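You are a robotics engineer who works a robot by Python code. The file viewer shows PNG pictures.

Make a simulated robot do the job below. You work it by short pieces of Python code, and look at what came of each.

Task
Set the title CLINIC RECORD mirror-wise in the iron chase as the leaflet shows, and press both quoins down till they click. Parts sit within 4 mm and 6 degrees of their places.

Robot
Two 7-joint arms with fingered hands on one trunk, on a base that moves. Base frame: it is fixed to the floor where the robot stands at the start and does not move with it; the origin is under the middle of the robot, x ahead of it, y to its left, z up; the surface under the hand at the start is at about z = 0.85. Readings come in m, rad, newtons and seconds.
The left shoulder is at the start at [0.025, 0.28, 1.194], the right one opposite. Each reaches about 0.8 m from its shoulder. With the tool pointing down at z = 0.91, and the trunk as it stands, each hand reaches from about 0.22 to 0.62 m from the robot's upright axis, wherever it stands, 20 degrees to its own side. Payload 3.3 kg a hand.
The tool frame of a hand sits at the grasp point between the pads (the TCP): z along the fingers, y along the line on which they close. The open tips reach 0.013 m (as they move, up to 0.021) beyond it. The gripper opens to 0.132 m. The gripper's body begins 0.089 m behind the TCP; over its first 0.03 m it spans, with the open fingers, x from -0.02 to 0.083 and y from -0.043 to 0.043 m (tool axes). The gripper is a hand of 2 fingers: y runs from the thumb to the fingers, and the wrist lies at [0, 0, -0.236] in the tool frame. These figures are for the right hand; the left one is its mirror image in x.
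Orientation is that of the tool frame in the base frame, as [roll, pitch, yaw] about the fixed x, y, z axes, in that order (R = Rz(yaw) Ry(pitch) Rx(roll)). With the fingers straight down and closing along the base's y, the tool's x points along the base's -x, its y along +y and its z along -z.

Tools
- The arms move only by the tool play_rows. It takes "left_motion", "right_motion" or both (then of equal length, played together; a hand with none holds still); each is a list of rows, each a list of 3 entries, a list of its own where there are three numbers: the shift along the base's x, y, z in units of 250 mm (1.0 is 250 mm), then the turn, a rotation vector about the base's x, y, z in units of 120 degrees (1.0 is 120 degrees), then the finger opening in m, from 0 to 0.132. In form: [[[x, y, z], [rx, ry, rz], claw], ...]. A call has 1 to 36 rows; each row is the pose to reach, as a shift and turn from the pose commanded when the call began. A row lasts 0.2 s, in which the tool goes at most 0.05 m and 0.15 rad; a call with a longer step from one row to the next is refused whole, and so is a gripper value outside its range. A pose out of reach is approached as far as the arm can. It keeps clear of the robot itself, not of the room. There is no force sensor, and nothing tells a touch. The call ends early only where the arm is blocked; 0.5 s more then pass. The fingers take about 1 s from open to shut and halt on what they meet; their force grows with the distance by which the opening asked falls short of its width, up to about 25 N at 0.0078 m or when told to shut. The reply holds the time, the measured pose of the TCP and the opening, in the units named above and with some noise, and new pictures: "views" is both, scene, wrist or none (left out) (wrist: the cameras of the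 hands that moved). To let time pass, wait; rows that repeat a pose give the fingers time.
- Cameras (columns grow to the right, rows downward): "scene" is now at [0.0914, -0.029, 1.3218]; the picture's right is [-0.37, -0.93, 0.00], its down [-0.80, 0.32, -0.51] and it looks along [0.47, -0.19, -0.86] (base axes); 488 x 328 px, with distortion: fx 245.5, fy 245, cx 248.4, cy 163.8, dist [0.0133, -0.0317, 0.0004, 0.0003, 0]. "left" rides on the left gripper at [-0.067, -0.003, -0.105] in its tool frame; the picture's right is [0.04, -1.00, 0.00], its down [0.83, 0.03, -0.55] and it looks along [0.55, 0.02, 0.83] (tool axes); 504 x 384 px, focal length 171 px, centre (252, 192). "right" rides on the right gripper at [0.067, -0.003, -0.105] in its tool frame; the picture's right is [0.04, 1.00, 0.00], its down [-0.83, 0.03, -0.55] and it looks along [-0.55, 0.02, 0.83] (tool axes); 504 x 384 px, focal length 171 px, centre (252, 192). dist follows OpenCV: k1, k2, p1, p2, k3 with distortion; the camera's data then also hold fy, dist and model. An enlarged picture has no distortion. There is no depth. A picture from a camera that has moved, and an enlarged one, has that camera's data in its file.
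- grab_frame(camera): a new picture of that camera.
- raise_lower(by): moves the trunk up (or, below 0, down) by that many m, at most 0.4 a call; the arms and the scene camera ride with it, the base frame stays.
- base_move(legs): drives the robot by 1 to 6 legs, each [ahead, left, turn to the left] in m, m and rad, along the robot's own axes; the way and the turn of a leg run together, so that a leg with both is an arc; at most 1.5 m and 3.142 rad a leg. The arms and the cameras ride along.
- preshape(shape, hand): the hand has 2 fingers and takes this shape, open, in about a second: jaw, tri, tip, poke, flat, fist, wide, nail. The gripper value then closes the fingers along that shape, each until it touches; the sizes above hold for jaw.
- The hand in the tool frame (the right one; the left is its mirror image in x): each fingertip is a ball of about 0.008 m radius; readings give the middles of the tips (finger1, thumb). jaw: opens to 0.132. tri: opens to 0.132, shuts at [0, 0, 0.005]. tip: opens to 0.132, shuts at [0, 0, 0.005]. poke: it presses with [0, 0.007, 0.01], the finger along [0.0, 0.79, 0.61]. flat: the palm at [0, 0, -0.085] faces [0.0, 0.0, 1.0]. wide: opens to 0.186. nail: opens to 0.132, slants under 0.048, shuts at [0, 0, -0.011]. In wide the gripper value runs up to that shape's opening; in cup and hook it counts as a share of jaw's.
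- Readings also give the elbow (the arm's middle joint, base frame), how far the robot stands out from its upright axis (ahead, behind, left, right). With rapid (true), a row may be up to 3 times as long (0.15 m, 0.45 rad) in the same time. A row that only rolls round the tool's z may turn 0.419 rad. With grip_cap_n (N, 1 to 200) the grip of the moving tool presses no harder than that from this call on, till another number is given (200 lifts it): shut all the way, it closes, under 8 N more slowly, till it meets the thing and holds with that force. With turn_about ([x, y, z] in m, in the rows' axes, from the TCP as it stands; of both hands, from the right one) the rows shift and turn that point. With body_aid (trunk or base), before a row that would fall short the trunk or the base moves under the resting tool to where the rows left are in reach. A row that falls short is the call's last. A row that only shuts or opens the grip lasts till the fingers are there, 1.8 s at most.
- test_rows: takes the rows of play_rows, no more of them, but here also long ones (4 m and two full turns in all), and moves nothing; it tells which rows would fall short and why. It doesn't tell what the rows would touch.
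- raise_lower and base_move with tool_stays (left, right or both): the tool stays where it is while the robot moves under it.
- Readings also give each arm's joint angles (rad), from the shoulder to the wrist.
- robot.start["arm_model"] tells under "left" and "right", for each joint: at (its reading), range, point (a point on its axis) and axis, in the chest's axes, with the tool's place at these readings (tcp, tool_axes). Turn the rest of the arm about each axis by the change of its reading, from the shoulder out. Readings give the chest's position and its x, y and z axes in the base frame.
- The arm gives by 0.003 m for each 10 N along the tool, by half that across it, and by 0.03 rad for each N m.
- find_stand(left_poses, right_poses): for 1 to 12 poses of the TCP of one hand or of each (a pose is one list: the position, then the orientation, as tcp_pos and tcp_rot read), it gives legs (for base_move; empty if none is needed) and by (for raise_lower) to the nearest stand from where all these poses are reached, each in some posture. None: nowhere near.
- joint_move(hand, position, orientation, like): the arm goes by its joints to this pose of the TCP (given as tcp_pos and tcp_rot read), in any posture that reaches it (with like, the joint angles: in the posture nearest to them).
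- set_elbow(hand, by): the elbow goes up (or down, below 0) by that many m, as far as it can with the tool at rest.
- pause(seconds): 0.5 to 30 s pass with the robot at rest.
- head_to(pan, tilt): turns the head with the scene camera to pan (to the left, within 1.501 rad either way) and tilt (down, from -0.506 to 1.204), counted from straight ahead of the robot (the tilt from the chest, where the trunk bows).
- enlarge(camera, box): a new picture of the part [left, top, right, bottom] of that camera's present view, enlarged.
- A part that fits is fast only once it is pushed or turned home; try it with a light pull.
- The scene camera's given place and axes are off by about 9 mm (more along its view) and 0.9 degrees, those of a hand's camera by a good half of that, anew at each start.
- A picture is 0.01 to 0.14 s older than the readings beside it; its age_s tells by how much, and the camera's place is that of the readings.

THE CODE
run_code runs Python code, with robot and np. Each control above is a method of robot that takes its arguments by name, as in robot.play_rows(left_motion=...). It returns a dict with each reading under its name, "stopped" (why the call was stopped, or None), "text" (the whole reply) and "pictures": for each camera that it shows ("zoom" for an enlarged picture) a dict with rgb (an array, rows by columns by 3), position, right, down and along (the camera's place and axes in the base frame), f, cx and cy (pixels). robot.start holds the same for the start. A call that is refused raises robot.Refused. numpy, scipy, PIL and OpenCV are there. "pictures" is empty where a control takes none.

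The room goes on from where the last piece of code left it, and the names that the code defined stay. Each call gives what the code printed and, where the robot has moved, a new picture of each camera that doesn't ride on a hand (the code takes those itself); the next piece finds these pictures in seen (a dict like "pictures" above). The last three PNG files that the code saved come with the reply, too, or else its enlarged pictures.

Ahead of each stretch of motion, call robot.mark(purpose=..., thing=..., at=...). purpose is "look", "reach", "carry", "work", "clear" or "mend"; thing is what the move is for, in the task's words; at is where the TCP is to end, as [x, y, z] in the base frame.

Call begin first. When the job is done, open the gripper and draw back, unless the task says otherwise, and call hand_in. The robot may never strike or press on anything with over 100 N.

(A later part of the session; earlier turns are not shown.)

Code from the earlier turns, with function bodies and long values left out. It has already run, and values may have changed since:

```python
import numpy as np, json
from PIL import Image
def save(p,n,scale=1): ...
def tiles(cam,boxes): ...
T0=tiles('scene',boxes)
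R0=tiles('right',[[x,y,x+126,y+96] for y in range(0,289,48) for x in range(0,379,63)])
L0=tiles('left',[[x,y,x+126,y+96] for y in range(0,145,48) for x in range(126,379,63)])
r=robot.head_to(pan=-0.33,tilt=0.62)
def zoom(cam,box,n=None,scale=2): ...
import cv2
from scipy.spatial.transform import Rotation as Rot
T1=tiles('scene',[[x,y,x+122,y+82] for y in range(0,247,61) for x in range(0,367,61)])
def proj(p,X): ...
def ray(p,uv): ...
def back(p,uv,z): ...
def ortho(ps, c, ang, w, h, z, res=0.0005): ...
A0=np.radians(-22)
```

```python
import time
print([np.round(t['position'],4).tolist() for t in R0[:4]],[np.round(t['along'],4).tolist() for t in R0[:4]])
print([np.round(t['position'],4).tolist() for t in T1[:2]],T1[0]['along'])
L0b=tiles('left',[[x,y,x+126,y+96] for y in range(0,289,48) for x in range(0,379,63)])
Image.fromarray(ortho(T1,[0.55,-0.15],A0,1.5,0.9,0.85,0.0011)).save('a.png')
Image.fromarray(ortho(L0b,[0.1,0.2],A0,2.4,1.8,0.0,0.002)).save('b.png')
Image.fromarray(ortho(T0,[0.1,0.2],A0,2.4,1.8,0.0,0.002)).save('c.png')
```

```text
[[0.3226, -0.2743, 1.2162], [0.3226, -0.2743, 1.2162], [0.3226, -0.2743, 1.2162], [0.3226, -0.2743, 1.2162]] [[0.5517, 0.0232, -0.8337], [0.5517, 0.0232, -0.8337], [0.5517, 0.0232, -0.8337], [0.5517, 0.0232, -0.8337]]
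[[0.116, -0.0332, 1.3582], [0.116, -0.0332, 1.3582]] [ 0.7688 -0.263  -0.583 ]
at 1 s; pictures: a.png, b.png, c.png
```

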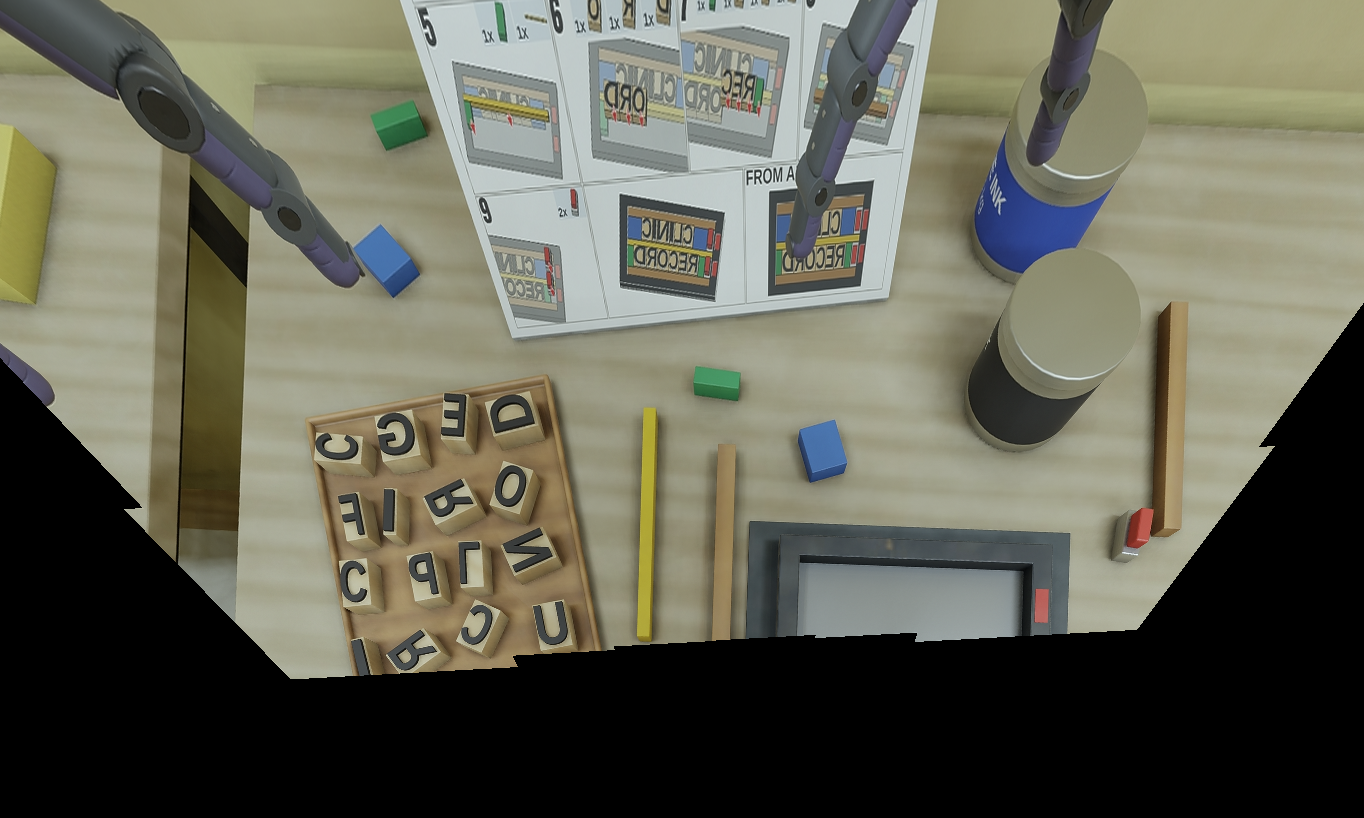

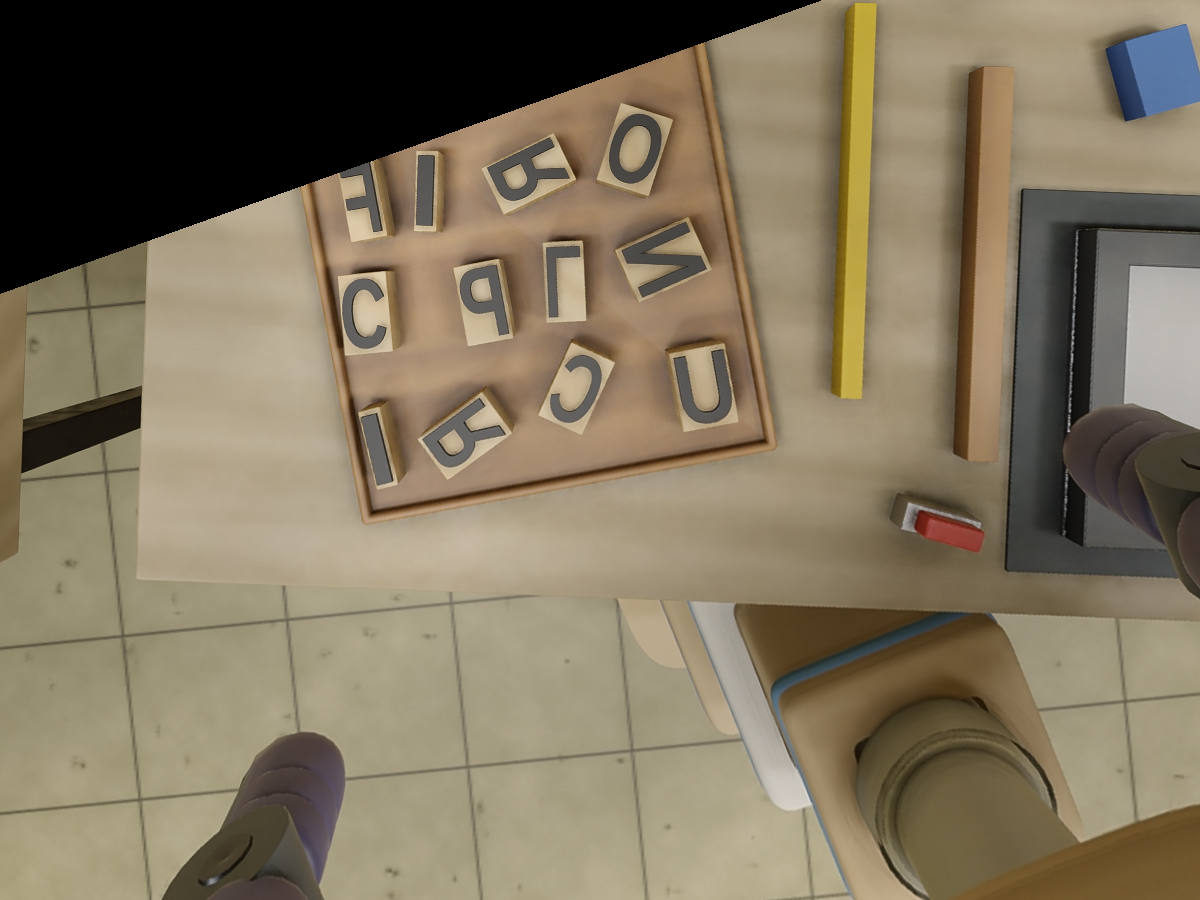

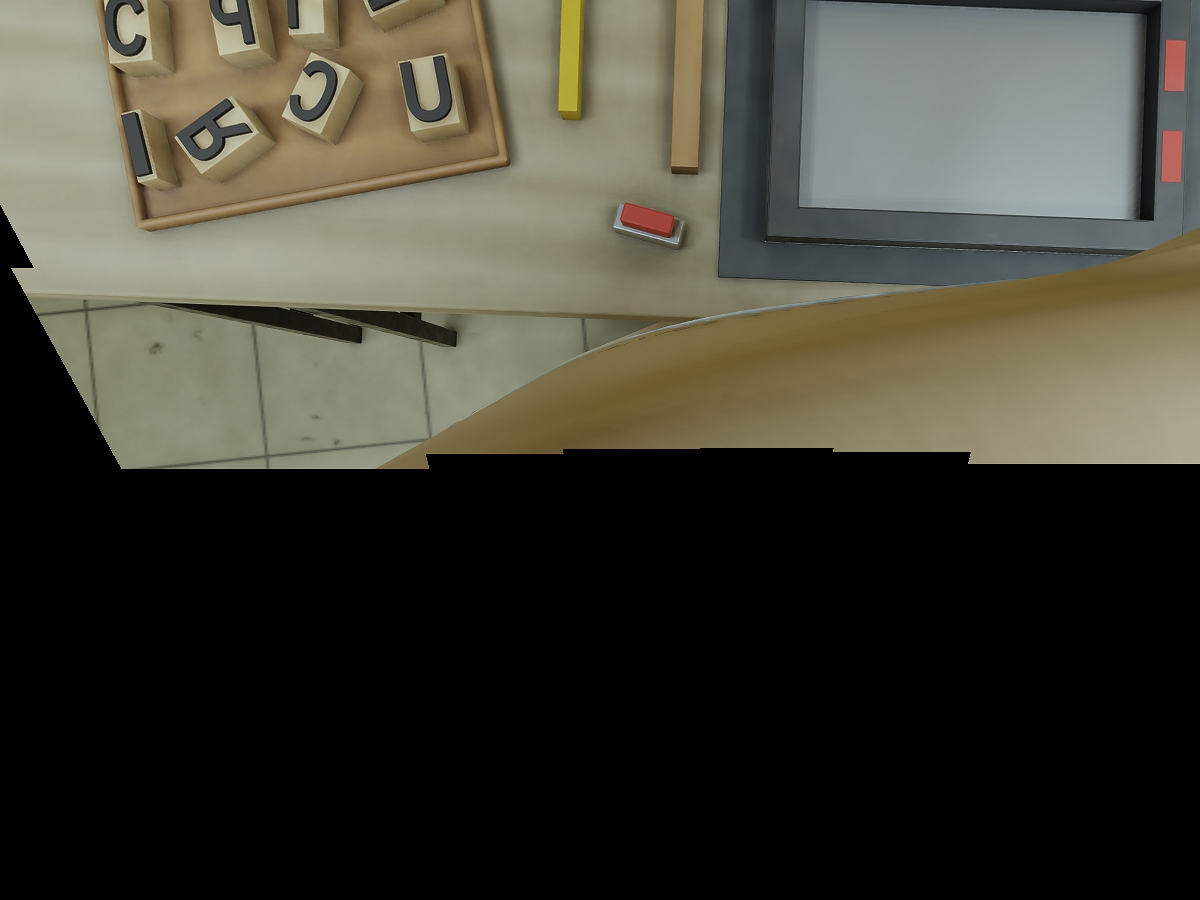

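```python
from scipy.optimize import least_squares
V={}
def addview(name,cam,tl,rd=None):
    t=tl[0]; R=np.stack([t['right'],t['down'],t['along']],1); U,_,Vt=np.linalg.svd(R); R=U@Vt
    V[name]=dict(cam=cam,pos=t['position'].copy(),R=R,tiles=tl,d=np.zeros(6),rd=rd)
addview('T0','scene',T0);addview('T1','scene',T1);addview('R0','right',R0);addview('L0','left',L0b)
D={c:np.zeros(6) for c in ['scene','left','right']}
def pose(name,Dc=None,dv=None):
    v=V[name]; d=D[v['cam']] if Dc is None else Dc; e=v['d'] if dv is None else dv
    pos=v['pos']+v['R']@d[:3]+e[:3]; R=Rot.from_rotvec(e[3:]).as_matrix()@v['R']@Rot.from_rotvec(d[3:]).as_matrix()
    return pos,R
def ct(name):
    pos,R=pose(name)
    return [dict(t,position=pos,right=R[:,0],down=R[:,1],along=R[:,2]) for t in V[name]['tiles']]
def o2w(px,c,ang,w,h,z,res):
    up=np.array([np.cos(ang),np.sin(ang)]); rt=np.array([np.sin(ang),-np.cos(ang)])
    W=int(round(w/res));H=int(round(h/res))
    q=np.array(c[:2])+(px[0]-W/2)*res*rt-(px[1]-H/2)*res*up
    return np.array([q[0],q[1],z])
def nrm(name,X):
    pos,R=pose(name); d=(np.asarray(X)-pos)@R
    return d[...,:2]/d[...,2:3]
OBS={}  # pid -> {view:(xy, sigma)}
PT={}
man={'m1':[(681,430),(700,419),(702,423)],'m2':[(1177,450),(1205,438),(1226,443)],'m3':[(668,775),None,(686,784)],
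'spot':[(897,464),(912,472),(953,479)],'y1':[(516,251),(526,247),(544,247)],'y2':[(505,606),(512,611),(531,621)],
'b1':[(632,307),(643,305),(666,307)],'b2':[(620,663),(629,669),(651,681)],'bl1':[(756,287),(774,282),(799,283)],'bl2':[(814,271),(831,267),(857,267)],
'O':[(307,370),(303,380),(335,386)],'r1':[(1133,560),None,(1203,580)],'r2':[(1130,652),None,(1198,678)],
'Cc':[(62,516),(48,533),(78,540)],'U':[(372,585),(363,600),(398,609)],'I1':[(75,642),None,(91,670)],'lf':[(896,84),(921,69),None]}
for k,l in man.items():
    OBS[k]={}
    for vn,px in zip(['T0','R0','L0'],l):
        if px is None: continue
        X=o2w(px,[0.40,-0.17],A0,0.95,0.6,0.85,0.0007); OBS[k][vn]=(nrm(vn,X),0.002); PT[k]=X
def tri(o):
    A=np.zeros((3,3));b=np.zeros(3)
    for vn,(xy,s) in o.items():
        pos,R=pose(vn); d=R@np.array([xy[0],xy[1],1]); d/=np.linalg.norm(d); M=(np.eye(3)-np.outer(d,d))/s**2; A+=M;b+=M@pos
    return np.linalg.solve(A,b)
from scipy.sparse import lil_matrix
def BA(extra=None,verbose=True,vs=(0.0003,0.001)):
    cams=list(D); pids=[k for k in OBS if len(OBS[k])>=2]; vns=sorted({v for k in pids for v in OBS[k]})
    x0=np.concatenate([D[c] for c in cams]+[V[v]['d'] for v in vns]+[PT[k] for k in pids])
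    nc=6*len(cams); nv=6*len(vns)
    ob=[(vns.index(v),i,*OBS[k][v][0],OBS[k][v][1]) for i,k in enumerate(pids) for v in OBS[k]]; ob=np.array(ob); vi=ob[:,0].astype(int); pi=ob[:,1].astype(int)
    sc=np.concatenate([[.006,.006,.009,.01,.01,.01] if c=='scene' else [.0035,.0035,.005,.006,.006,.006] for c in cams])
    sv=np.concatenate([V[v].get('sig',[vs[0]]*3+[vs[1]]*3) for v in vns])
    def f(x):
        P=x[nc+nv:].reshape(-1,3); ps=[pose(v,x[6*cams.index(V[v]['cam']):][:6],x[nc+6*j:][:6]) for j,v in enumerate(vns)]
        pos=np.array([p[0] for p in ps])[vi]; R=np.array([p[1] for p in ps])[vi]
        d=np.einsum('ni,nij->nj',P[pi]-pos,R); e=((d[:,:2]/d[:,2:3]-ob[:,2:4])/ob[:,4:5]).ravel()
        e=np.sign(e)*np.sqrt(2*4*(np.sqrt(1+e*e/4)-1)+1e-18)
        out=[e,x[:nc]/sc,x[nc:nc+nv]/sv]
        if extra: out.append(extra(dict(zip(pids,P)),dict(zip(vns,ps)),{c:x[6*i:6*i+6] for i,c in enumerate(cams)}))
        return np.concatenate(out)
    x=x0.copy()
    for it in range(12):
        r0=f(x); J=np.zeros((len(r0),len(x)))
        for j in range(len(x)):
            xx=x.copy(); xx[j]+=1e-7; J[:,j]=(f(xx)-r0)/1e-7
        H=J.T@J; dx=-np.linalg.solve(H+1e-3*np.eye(len(x)),J.T@r0); x+=dx
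        if np.abs(dx).max()<2e-6: break
    for i,c in enumerate(cams): D[c]=x[6*i:6*i+6].copy()
    for j,v in enumerate(vns): V[v]['d']=x[nc+6*j:][:6].copy()
    for i,k in enumerate(pids): PT[k]=x[nc+nv+3*i:][:3].copy()
    r0=f(x); sd=np.sqrt(np.diag(np.linalg.inv(H)))
    if verbose:
        print('rms',np.sqrt(np.mean(r0[:2*len(ob)]**2)),'n',len(ob),'it',it)
        for i,c in enumerate(cams): print(c,np.round(D[c]*1000,1),'+-',np.round(sd[6*i:6*i+6]*1000,1))
    return r0[:2*len(ob)].reshape(-1,2),[(vns[a],pids[b]) for a,b in zip(vi,pi)]
e,l=BA()
for k in PT: print(k,np.round(PT[k],4))
```

```text
rms 0.3607488972857755 n 46 it 11
scene [  5.3  -1.  -15.    1.3   6.    1.4] +- [3.  3.8 4.  5.4 4.6 4.2]
left [ 1.1 -4.8  4.4  1.4 -3.6 -3.9] +- [3.2 2.9 3.3 4.8 4.1 4. ]
right [ 2.6  0.3 -5.3 -1.8  0.5 -1.9] +- [3.2 2.8 3.1 5.  4.2 4. ]
m1 [ 0.4003 -0.1823  0.847 ]
m2 [ 0.2524 -0.5134  0.8449]
m3 [ 0.1725 -0.0791  0.8462]
spot [ 0.3088 -0.3065  0.8676]
y1 [ 0.5514 -0.1186  0.8614]
y2 [ 0.3227 -0.0169  0.8618]
b1 [ 0.4838 -0.1786  0.8621]
b2 [ 0.2556 -0.0764  0.8612]
bl1 [ 0.4656 -0.2676  0.8605]
bl2 [ 0.4609 -0.3082  0.8598]
O [0.5162 0.0472 0.8732]
r1 [ 0.1852 -0.4349  0.866 ]
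r2 [ 0.1263 -0.4085  0.8657]
Cc [0.4853 0.2393 0.8752]
U [0.3659 0.0634 0.8733]
I1 [0.4039 0.2635 0.8745]
lf [ 0.5724 -0.4213  0.8488]
at 1 s; pictures: none, as the robot has not moved
```

```python
zoom('scene',[40,250,122,305],'a.png',2.5)
zoom('scene',[410,250,488,303],'b.png',2.5)
zoom('scene',[70,135,152,190],'c.png',2.5)
```

```text
at 1 s; pictures: a.png, b.png, c.png
```

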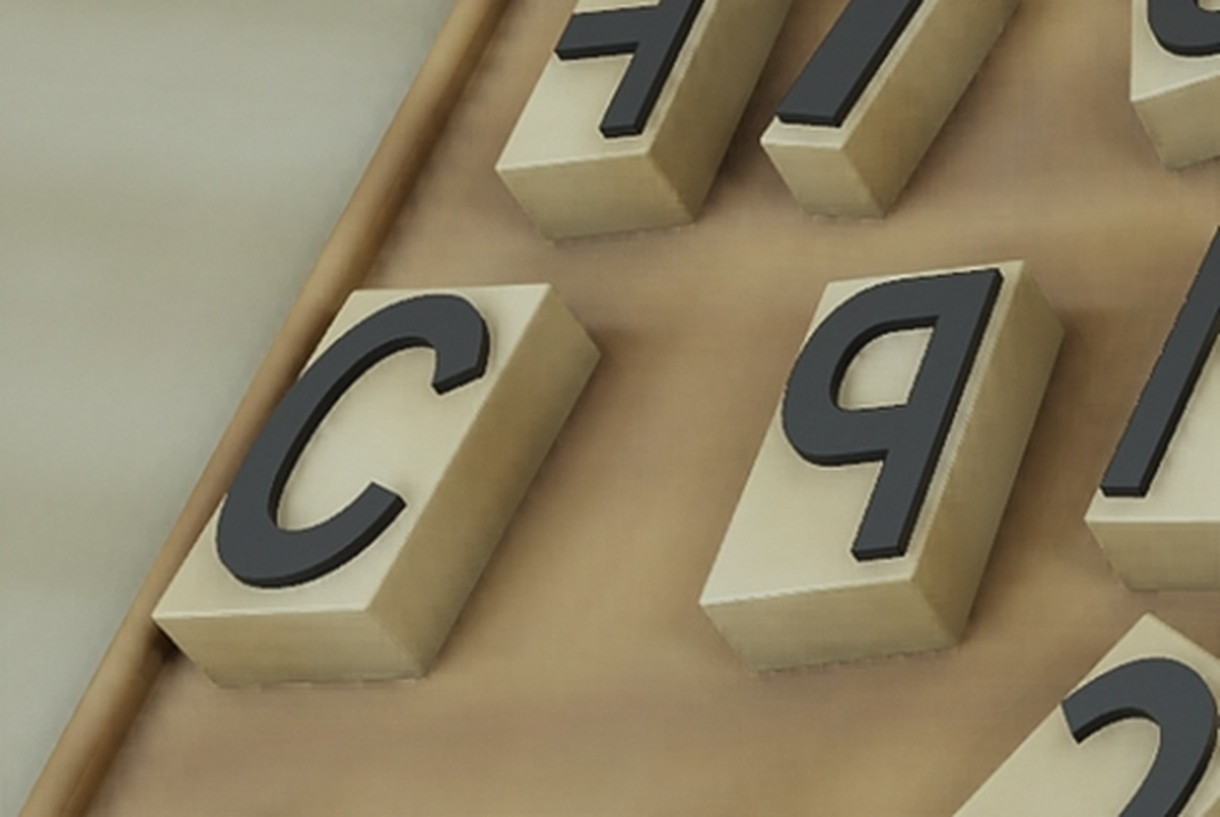

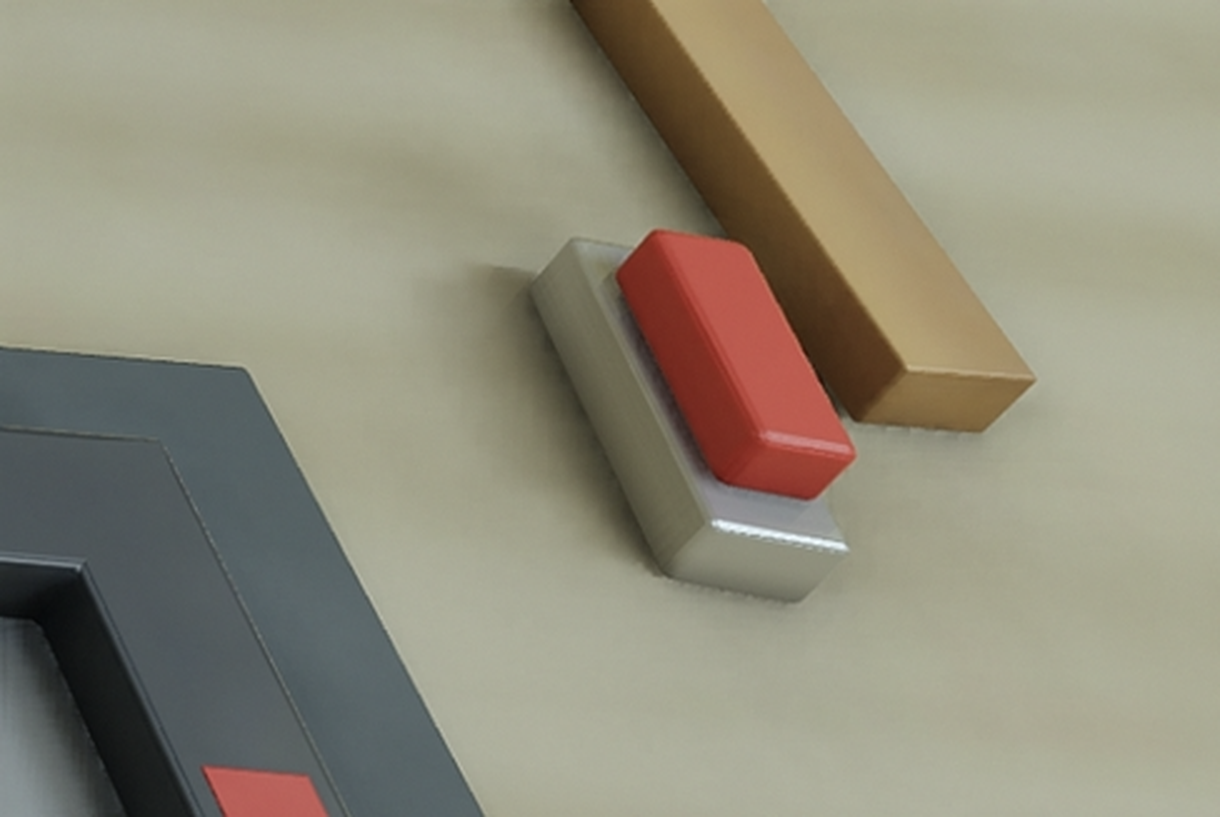

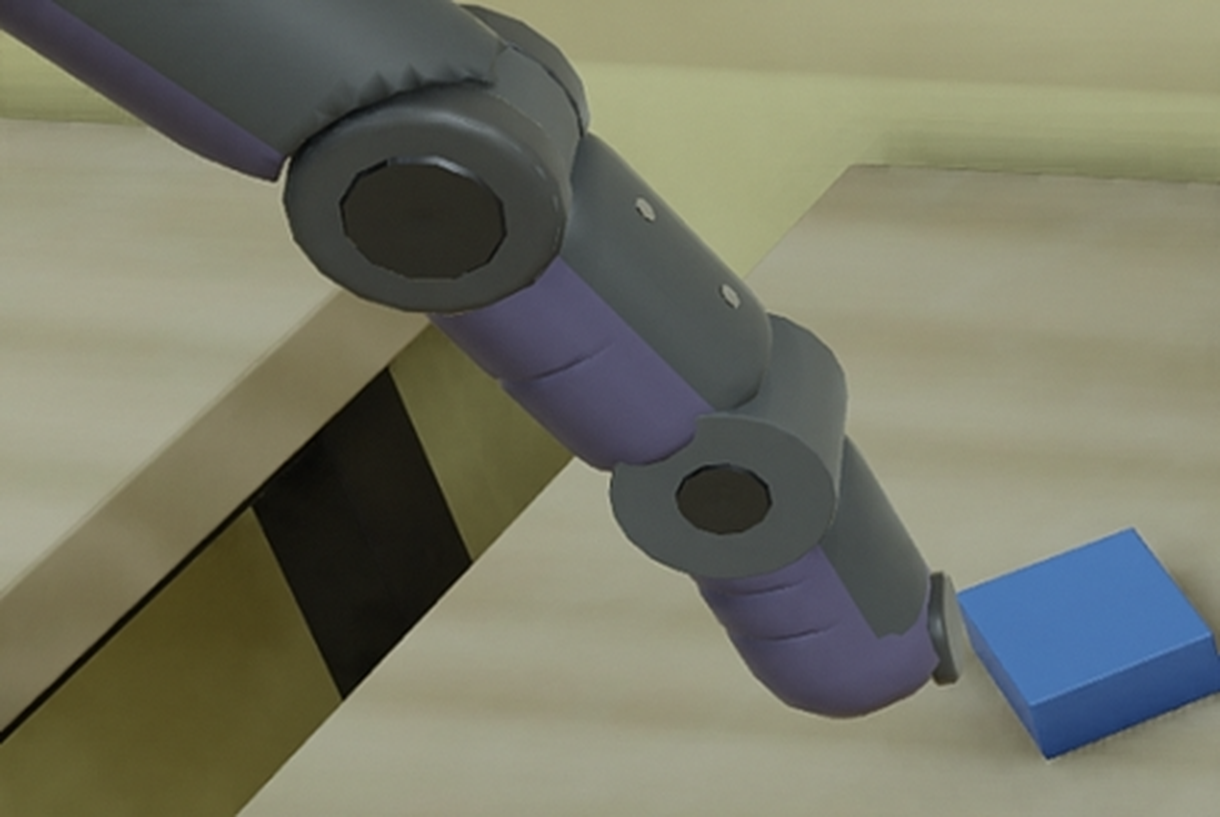

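```python
AT=np.radians(-24.1)
UP=np.array([np.cos(AT),np.sin(AT)]); RT=np.array([np.sin(AT),-np.cos(AT)])
def t2w(u,w): return u*RT+w*UP
def w2t(p): return np.array([np.dot(p[:2],RT),np.dot(p[:2],UP)])
from PIL import ImageDraw
def tview(vn,uc,wc,W,H,z,res,grid=0.05,boxes=None,name=None,gain=1.0):
    im=ortho(ct(vn),t2w(uc,wc),AT,W,H,z,res)
    im=(np.clip(im*gain,0,255)).astype(np.uint8)
    im=Image.fromarray(im); d=ImageDraw.Draw(im)
    def px(u,w): return ((u-uc)/res+im.width/2,(wc-w)/res+im.height/2)
    if grid:
        for u in np.arange(np.ceil((uc-W/2)/grid)*grid,uc+W/2,grid):
            d.text((px(u,0)[0]+2,2),'%d'%round(u*1000),fill=(255,0,0))
            for w in np.arange(np.ceil((wc-H/2)/grid)*grid,wc+H/2,grid):
                x,y=px(u,w); d.line([x-3,y,x+3,y],fill=(255,0,0)); d.line([x,y-3,x,y+3],fill=(255,0,0))
        for w in np.arange(np.ceil((wc-H/2)/grid)*grid,wc+H/2,grid): d.text((2,px(0,w)[1]+2),'%d'%round(w*1000),fill=(255,0,0))
    if boxes:
        pos,R=pose(vn)
        for b in boxes:
            for a,c in edges(b,pos):
                q=[]
                for X in (a,c):
                    Y=pos+(X-pos)*(z-pos[2])/(X[2]-pos[2]); q+=list(px(*w2t(Y)))
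                d.line(q,fill=(0,255,255))
    if name: im.save(name)
    return im
tview('T0',-0.30,0.42,0.4,0.4,0.872,0.0004,name='a.png')
tview('T0',0.2,0.45,0.7,0.56,0.862,0.0005,name='b.png')
tview('T1',-0.3,0.72,0.4,0.3,0.862,0.0004,name='c.png')
```

```text
at 1 s; pictures: a.png, b.png, c.png
```

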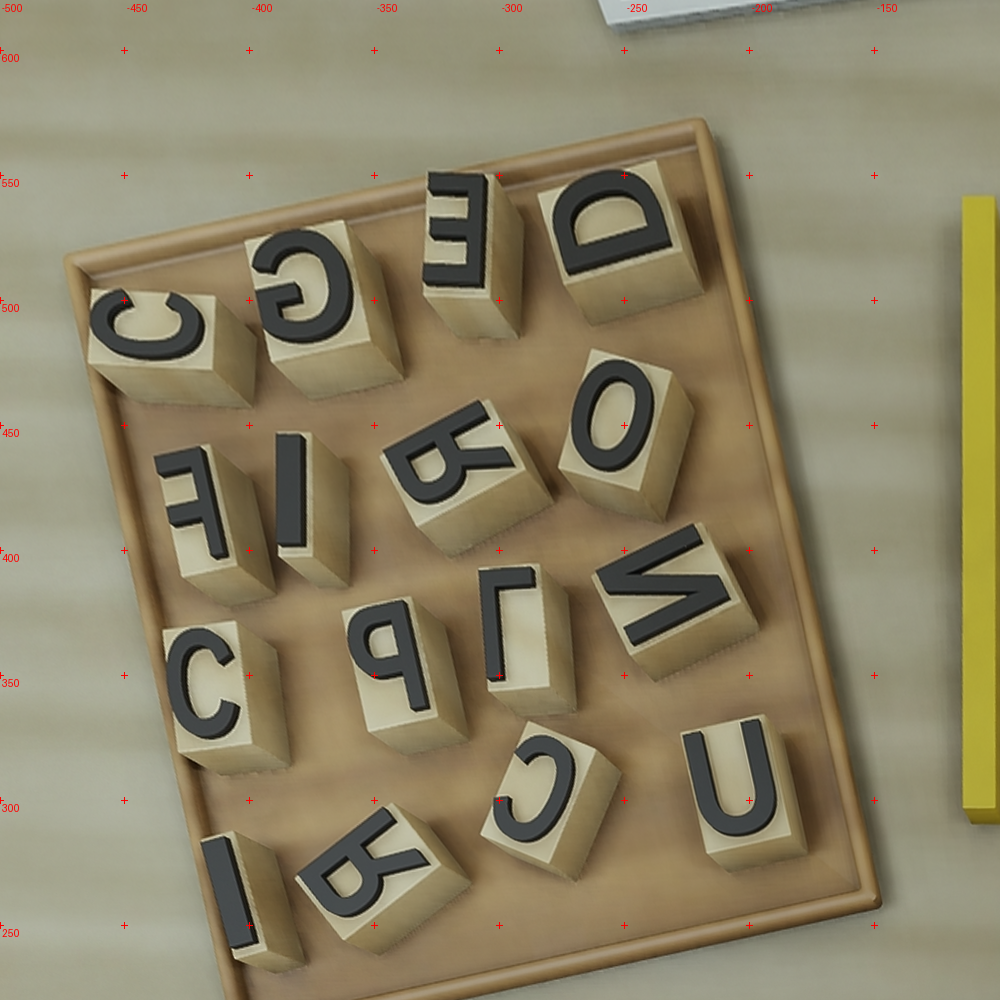

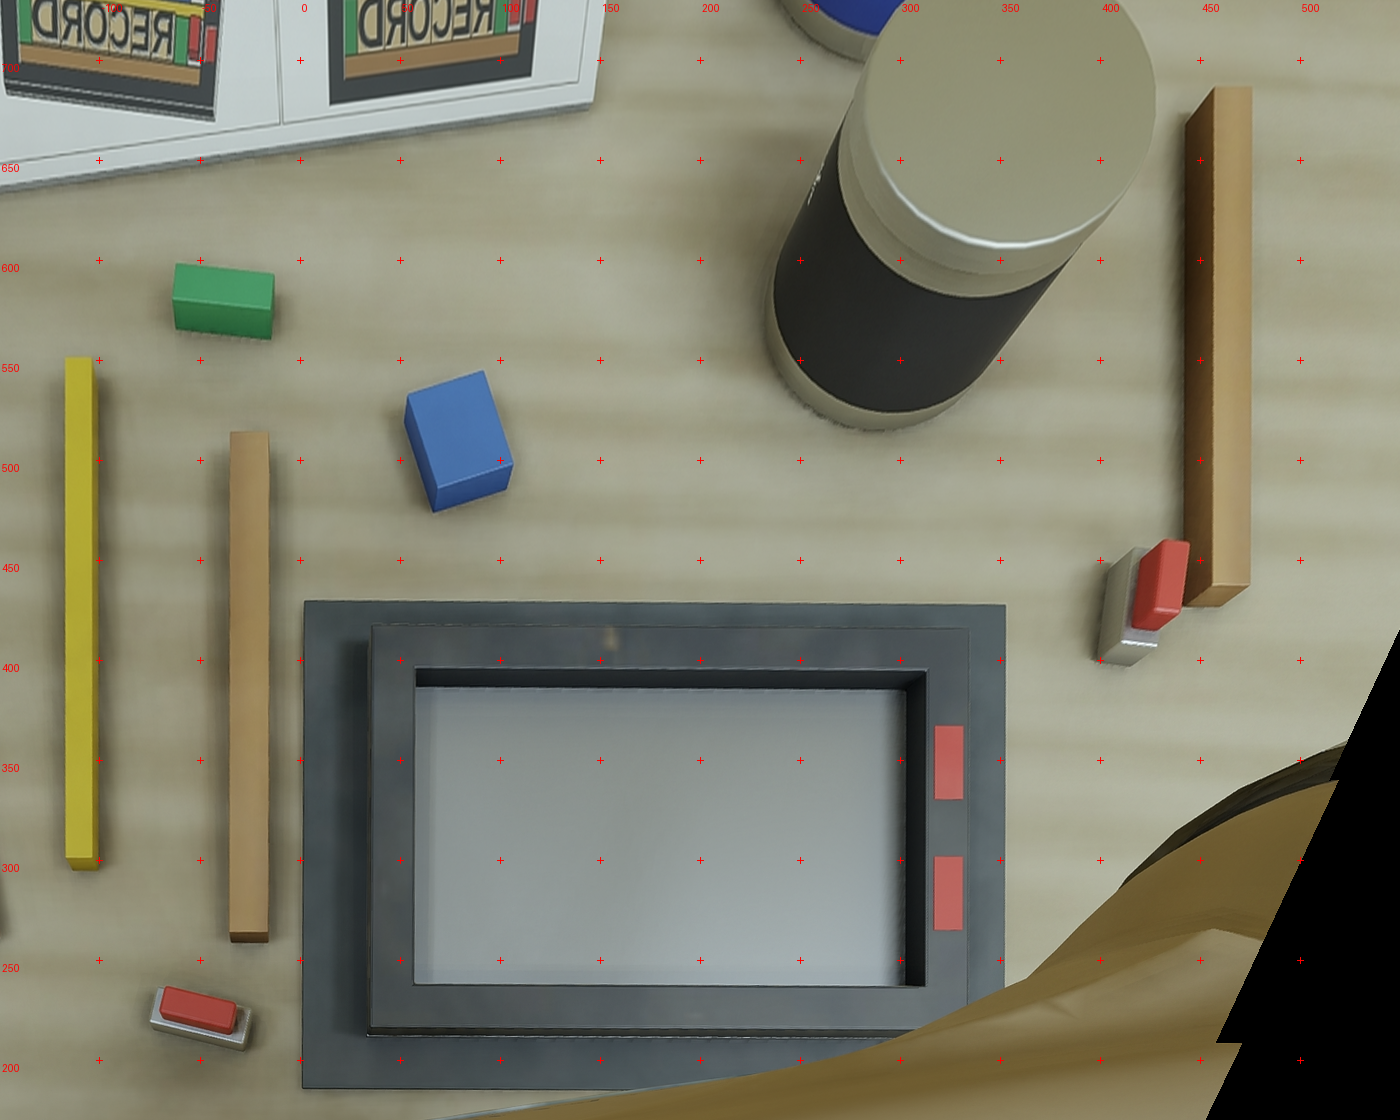

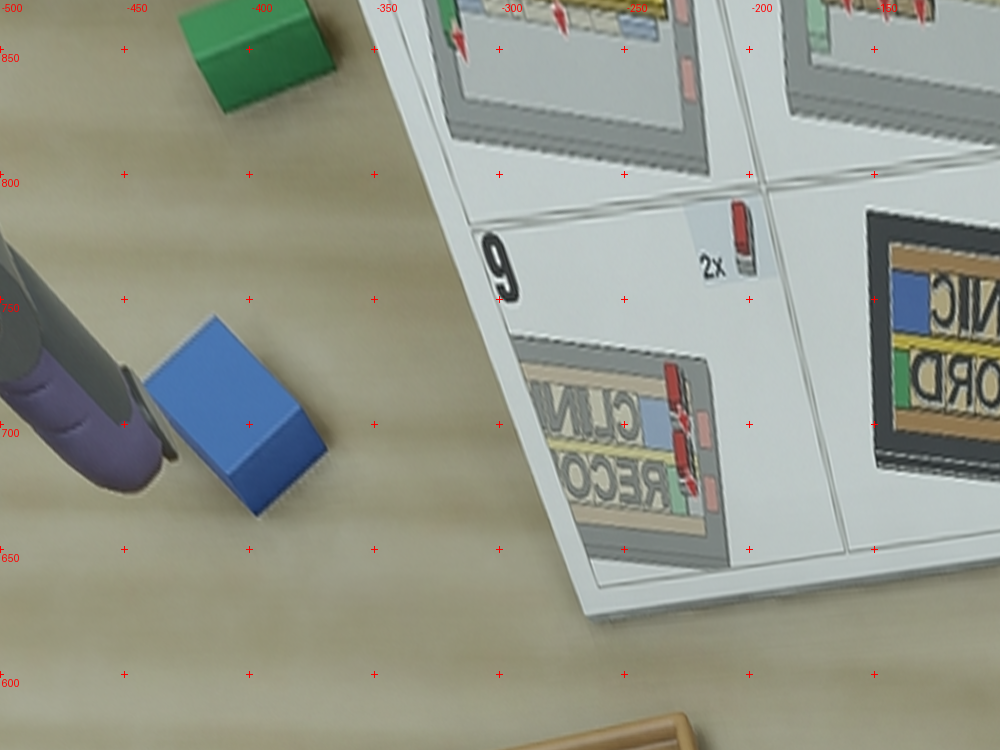

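```python
from scipy.ndimage import map_coordinates, gaussian_filter1d
P={}; PS={}; B={}
def setp(k,v,s=1.0): P[k]=float(v); PS[k]=(float(v),s)
def addbox(n,u,w,a,L,W,z0,z1,hole=False,top_only=False):
    # a: direction of long axis, ccw from table's w axis. L,W,z0,z1: names of shared params
    for k,v in (('u',u),('w',w),('a',a)): setp(n+'.'+k,v)
    B[n]=dict(u=n+'.u',w=n+'.w',a=n+'.a',L=L,W=W,z0=z0,z1=z1,hole=hole,top_only=top_only)
def val(k,Pd):
    return sum(Pd[q] for q in k.split('+'))
def corners(b,Pd=None):
    Pd=Pd or P; g=lambda k: val(b[k],Pd) if isinstance(b[k],str) else b[k]
    a=g('a'); c=np.array([g('u'),g('w')]); l=np.array([-np.sin(a),np.cos(a)])*g('L')/2; r=np.array([np.cos(a),np.sin(a)])*g('W')/2
    q=np.array([c+l-r,c+l+r,c-l+r,c-l-r]); xy=q[:,:1]*RT+q[:,1:]*UP
    return np.vstack([np.c_[xy,np.full(4,g('z1'))],np.c_[xy,np.full(4,g('z0'))]])
def edge_ids(b,pos):
    C=corners(b); cen=C.mean(0); E=[(i,(i+1)%4) for i in range(4)]
    if b.get('top_only'): return E
    vis=[]
    for i in range(4):
        m=(C[i]+C[(i+1)%4])/2; n=(m-cen)*[1,1,0]; n/=np.linalg.norm(n)
        if b.get('hole'): n=-n
        vis.append(np.dot(n,pos-m)/abs(pos[2]-m[2])*(C[0,2]-C[4,2]))
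    for i in range(4):
        if vis[i]>0.003: E.append((4+i,4+(i+1)%4))
    return E
def edges(b,pos):
    if isinstance(b,str): b=B[b]
    C=corners(b); return [(C[i],C[j]) for i,j in edge_ids(b,pos)]
def fromc(q,u0,w0,res):
    q=np.array(q,float); t=np.c_[u0+q[:,0]*res,w0-q[:,1]*res]; c=t.mean(0)
    e1=(t[1]-t[0]+t[2]-t[3])/2; e2=(t[0]-t[3]+t[1]-t[2])/2
    if np.linalg.norm(e1)>np.linalg.norm(e2): e1,e2=e2,e1
    return c[0],c[1],np.arctan2(-e2[0],e2[1]),np.linalg.norm(e2),np.linalg.norm(e1)
setp('zt',0.846,0.02);setp('ztray',0.003,0.003);setp('hL',0.023,.01);setp('hF',0.016,.01);setp('LL',0.05,.01);setp('LS',0.05,.01);setp('Lbar',0.25,.02)
setp('zmat',0.001,.002);setp('zbed',0.004,.004);setp('zch',0.02,.01);setp('hQ',0.016,.01);setp('hB',0.029,.01)
let={'Ca':[(90,289),(215,295),(211,368),(87,362)],'G':[(245,240),(345,220),(370,342),(270,360)],'E':[(428,170),(494,173),(489,296),(423,293)],
'D':[(539,193),(657,161),(683,255),(565,288)],'F':[(153,455),(210,445),(238,565),(180,575)],'Ia':[(277,433),(312,433),(313,556),(278,556)],
'Ra':[(381,456),(490,400),(530,470),(420,527)],'O':[(592,349),(672,372),(640,491),(559,468)],'Cb':[(162,625),(236,622),(243,746),(168,749)],
'P':[(342,609),(411,597),(432,718),(363,730)],'L':[(479,566),(540,564),(547,688),(486,691)],'N':[(592,573),(703,523),(740,604),(628,656)],
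'Ib':[(200,840),(233,831),(264,951),(232,960)],'Rb':[(296,879),(394,803),(441,865),(343,940)],'Cc':[(529,721),(597,750),(548,864),(480,835)],'U':[(681,733),(766,714),(790,835),(706,853)]}
for n,q in let.items():
    u,w,a,L,W=fromc(q,-0.5,0.62,0.0004); setp('W'+n[0],W,0.01); addbox(n,u,w,a,'LL','W'+n[0],'zt+ztray','zt+ztray+hL')
oth={'g1':([(177,263),(274,274),(271,308),(173,298)],'LS','Wg'),'bl1':([(408,393),(484,371),(513,463),(438,487)],'LS','Wbl'),'yel':([(65,357),(92,357),(92,857),(65,857)],'Lbar','Wy'),
'bar1':([(230,432),(268,432),(268,932),(230,932)],'Lbar','Wbar'),'bar2':([(1214,87),(1252,87),(1250,585),(1212,585)],'Lbar','Wbar')}
for n,(q,Ln,Wn) in oth.items():
    u,w,a,L,W=fromc(q,-0.15,0.73,0.0005); setp(Wn,W,.01); addbox(n,u,w,a,Ln,Wn,'zt','zt+hF')
u,w,a,L,W=fromc([(145,384),(214,316),(301,406),(231,474)],-0.5,0.87,0.0004); addbox('bl2',u,w,a,'LS','Wbl','zt','zt+hF')
addbox('g2',-0.402,0.864,np.radians(-69),'LS','Wg','zt','zt+hF')
setp('LQ',0.049,.01);setp('WQ',0.018,.01)
for n,q in {'q1':[(157,986),(252,1006),(245,1042),(150,1020)],'q2':[(1136,547),(1172,551),(1157,645),(1120,641)]}.items():
    u,w,a,L,W=fromc(q,-0.15,0.73,0.0005); addbox(n,u,w,a,'LQ','WQ','zt','zt+hQ')
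setp('chH',0.157,.02);setp('chW',0.254,.02); addbox('ch',0.184,0.3145,0,'chH','chW','zt+zbed','zt+zch',hole=True)
setp('matH',0.249,.02);setp('matW',0.361,.02); addbox('mat',0.181,0.3135,0,'matH','matW','zt','zt+zmat',top_only=True)
def besttile(tl,X):
    best=None
    for t in tl:
        uv,d=proj(t,X); hh,ww=t['rgb'].shape[:2]
        if (d<=0).any(): continue
        m=min(uv[:,0].min(),ww-1-uv[:,0].max(),uv[:,1].min(),hh-1-uv[:,1].max())
        if m>8:
            s=t['f']*(1+min(m,60)/600)
            if best is None or s>best[0]: best=(s,t,uv,d.mean())
    return best
def occluded(pos,X,skip,names):
    for n in names:
        b=B[n]
        if n==skip or b.get('hole') or b.get('top_only'): continue
        C=corners(b); o=C[7]; ax=np.array([C[6]-o,C[4]-o,C[3]-o]); ln=np.linalg.norm(ax,axis=1); ax=ax/ln[:,None]
        p0=ax@(X-o); d=ax@(pos-X); lo=np.array([-.001,-.001,0]); hi=ln+[.001,.001,.002]
        with np.errstate(all='ignore'):
            t1=(lo-p0)/d; t2=(hi-p0)/d
        tn=np.minimum(t1,t2).max(); tf=np.maximum(t1,t2).min()
        if tn<tf and tf>0.002/np.linalg.norm(d)*3 and tn<1 and X[2]<C[0,2]-0.002: return True
    return False
def find_edges(vn,names,rng=0.002,seg=0.014,minG=4.0,occ=None):
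    tl=ct(vn); pos,R=pose(vn); out=[]
    for n in names:
        b=B[n]; C=corners(b)
        for i,j in edge_ids(b,pos):
            ln=np.linalg.norm(C[j]-C[i]); k=int(min(6,max(1,round(ln/seg))))
            for s in range(k):
                m=min(0.002/ln,0.15); t0=m+(1-2*m)*s/k; t1=m+(1-2*m)*(s+1)/k
                X=np.array([C[i]+(C[j]-C[i])*t for t in (t0,t1)])
                if occluded(pos,X.mean(0),n,occ if occ is not None else names): continue
                bt=besttile(tl,X)
                if bt is None: continue
                _,t,uv,dep=bt; e=uv[1]-uv[0]; le=np.linalg.norm(e)
                if le<3: continue
                nn=np.array([-e[1],e[0]])/le; rp=max(2.5,rng*t['f']/dep); ss=np.arange(-rp-3,rp+3.01,0.25)
                al=np.linspace(0,1,int(min(40,le))+2); G=uv[0]+al[:,None,None]*e+ss[None,:,None]*nn
                im=cv2.remap(t['rgb'].astype(np.float32),G[...,0].astype(np.float32),G[...,1].astype(np.float32),cv2.INTER_LINEAR,borderMode=cv2.BORDER_REPLICATE)
                if n[0].isupper():
                    pr=np.percentile(im,70,axis=0); dark=pr.mean(1)<95
                    dark&=(pr[:,0]-pr[:,2])<14
                    dark=np.convolve(dark,np.ones(17),'same')>0
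                else: pr=np.median(im,axis=0); dark=np.zeros(len(ss),bool)
                g=np.linalg.norm(gaussian_filter1d(pr,3,axis=0,order=1),axis=1)*4
                pk=[q for q in range(12,len(ss)-12) if g[q]>=g[q-1] and g[q]>g[q+1] and g[q]>minG and not dark[q]]
                if not pk: continue
                q=max(pk,key=lambda q:np.sqrt(g[q])*np.exp(-0.5*(ss[q]/rp)**2*1.5))
                off=ss[q]+0.25*0.5*(g[q-1]-g[q+1])/(g[q-1]-2*g[q]+g[q+1])
                p=uv.mean(0)+off*nn
                out.append((vn,n,i,j,(p[0]-t['cx'])/t['f'],(p[1]-t['cy'])/t['f'],max(0.6/t['f'],0.00015/dep)*(2.0 if i>=4 else 1),dep))
    return out
CS={'scene':[.006,.006,.009,.01,.01,.01],'left':[.0035,.0035,.005,.006,.006,.006],'right':[.0035,.0035,.005,.006,.006,.006]}
def fit(EO,free,cams=(),views=(),extra=None,verbose=True,iters=8,lam=1e-3):
    free=list(free); vns=sorted({o[0] for o in EO}|set(views)); bn=sorted({o[1] for o in EO})
    vi=np.array([vns.index(o[0]) for o in EO]); bi=np.array([bn.index(o[1]) for o in EO]); A=np.array([o[2:] for o in EO]); ii=A[:,0].astype(int); jj=A[:,1].astype(int)
    x=np.concatenate([[P[k] for k in free]]+[D[c] for c in cams]+[V[v]['d'] for v in views]); nf=len(free)
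    mu=np.concatenate([[PS[k][0] for k in free],np.zeros(6*(len(cams)+len(views)))])
    sg=np.concatenate([[PS[k][1] for k in free]]+[CS[c] for c in cams]+[V[v].get('sig',[.0004]*3+[.001]*3) for v in views])
    def f(x):
        Pd=dict(P); Pd.update(zip(free,x[:nf])); Dd=dict(D); Dd.update({c:x[nf+6*i:nf+6*i+6] for i,c in enumerate(cams)})
        dv={v:x[nf+6*(len(cams)+i):][:6] for i,v in enumerate(views)}
        ps=[pose(v,Dd[V[v]['cam']],dv.get(v)) for v in vns]; pos=np.array([p[0] for p in ps])[vi]; R=np.array([p[1] for p in ps])[vi]
        C=np.array([corners(B[n],Pd) for n in bn]); a=np.einsum('ni,nij->nj',C[bi,ii]-pos,R); b=np.einsum('ni,nij->nj',C[bi,jj]-pos,R)
        l=np.cross(a,b); l/=np.linalg.norm(l[:,:2],axis=1)[:,None]
        e=(l[:,0]*A[:,2]+l[:,1]*A[:,3]+l[:,2])/A[:,4]
        ex=extra(Pd,Dd,dict(zip(vns,ps))) if extra else np.zeros(0)
        return np.concatenate([e,(x-mu)/sg,ex])
    for it in range(iters):
        r0=f(x); J=np.zeros((len(r0),len(x)))
        for j in range(len(x)):
            xx=x.copy(); xx[j]+=1e-7; J[:,j]=(f(xx)-r0)/1e-7
        dx=np.zeros(len(x))
        for k in range(10):
            rr=r0+J@dx; w=np.ones(len(r0)); w[:len(EO)]=1/(1+(rr[:len(EO)]/1.5)**2)
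            H=J.T@(J*w[:,None]); dx=-np.linalg.solve(H+lam*np.eye(len(x)),J.T@(w*r0))
        x+=dx
        if np.abs(dx).max()<2e-5: break
    P.update(zip(free,map(float,x[:nf])))
    for i,c in enumerate(cams): D[c]=x[nf+6*i:nf+6*i+6].copy()
    for i,v in enumerate(views): V[v]['d']=x[nf+6*(len(cams)+i):][:6].copy()
    e=f(x)[:len(EO)]; sd=np.sqrt(np.diag(np.linalg.inv(H+lam*np.eye(len(x)))))
    if verbose:
        print('n',len(EO),'med',round(np.median(np.abs(e)),2),'inl',round(np.mean(np.abs(e)<2),2))
        for i,c in enumerate(cams): print(c,np.round(D[c]*1000,1),'+-',np.round(sd[nf+6*i:nf+6*i+6]*1000,1))
    return e,dict(zip(free,sd))
V0=['T0','T1','R0','L0']; ALL=list(B)
for rng in (0.003,0.002,0.0012):
    EO=sum([find_edges(v,ALL,rng) for v in V0],[])
    e,sd=fit(EO,list(P),cams=list(D),views=V0,iters=3)
print({k:round(v*1000,2) for k,v in P.items() if '.' not in k})
tview('T0',-0.30,0.42,0.4,0.4,0.872,0.0004,boxes=ALL,name='a.png')
tview('T0',0.2,0.45,0.7,0.56,0.862,0.0005,boxes=ALL,name='b.png')
tview('L0',-0.05,0.38,0.84,0.44,0.862,0.0005,boxes=ALL,name='c.png')
```

```text
n 1464 med 0.28 inl 0.88
scene [  7.    1.4 -17.3   1.7   6.9  -3.3] +- [2.4 1.2 1.3 0.9 1.8 2. ]
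left [ 0.  -5.4  4.9 -5.8 -0.1 -4. ] +- [2.4 2.6 1.5 1.2 1.8 2.3]
right [ 2.6 -1.2 -7.1 -1.3 -1.3 -5.1] +- [2.8 1.5 2.  1.1 1.7 2.3]
n 1468 med 0.23 inl 0.96
scene [  7.1   1.6 -17.5   1.4   7.   -3.8] +- [2.4 1.2 1.3 0.9 1.8 2. ]
left [-0.2 -5.4  5.2 -6.4  0.1 -3.8] +- [2.4 2.6 1.5 1.2 1.8 2.3]
right [ 2.6 -1.5 -7.2 -1.3 -1.4 -5.5] +- [2.8 1.5 2.  1.1 1.7 2.3]
n 1468 med 0.24 inl 0.98
scene [  7.1   1.6 -17.4   1.3   7.1  -3.9] +- [2.4 1.2 1.3 0.9 1.8 2. ]
left [-0.2 -5.5  5.4 -6.4  0.3 -3.6] +- [2.4 2.6 1.5 1.2 1.8 2.3]
right [ 2.6 -1.6 -7.1 -1.4 -1.6 -5.6] +- [2.8 1.5 2.  1.1 1.7 2.3]
{'zt': 844.35, 'ztray': 2.62, 'hL': 22.39, 'hF': 15.49, 'LL': 49.9, 'LS': 49.9, 'Lbar': 251.41, 'zmat': 1.6, 'zbed': 7.63, 'zch': 22.68, 'hQ': 16.34, 'hB': 29.0, 'WC': 30.01, 'WG': 41.07, 'WE': 27.01, 'WD': 38.14, 'WF': 22.88, 'WI': 13.77, 'WR': 31.83, 'WO': 34.04, 'WP': 28.97, 'WL': 24.89, 'WN': 36.4, 'WU': 35.13, 'Wg': 18.39, 'Wbl': 40.4, 'Wy': 13.46, 'Wbar': 19.41, 'LQ': 49.38, 'WQ': 18.29, 'chH': 156.56, 'chW': 253.98, 'matH': 253.15, 'matW': 365.08}
at 1 s; pictures: a.png, b.png, c.png
```

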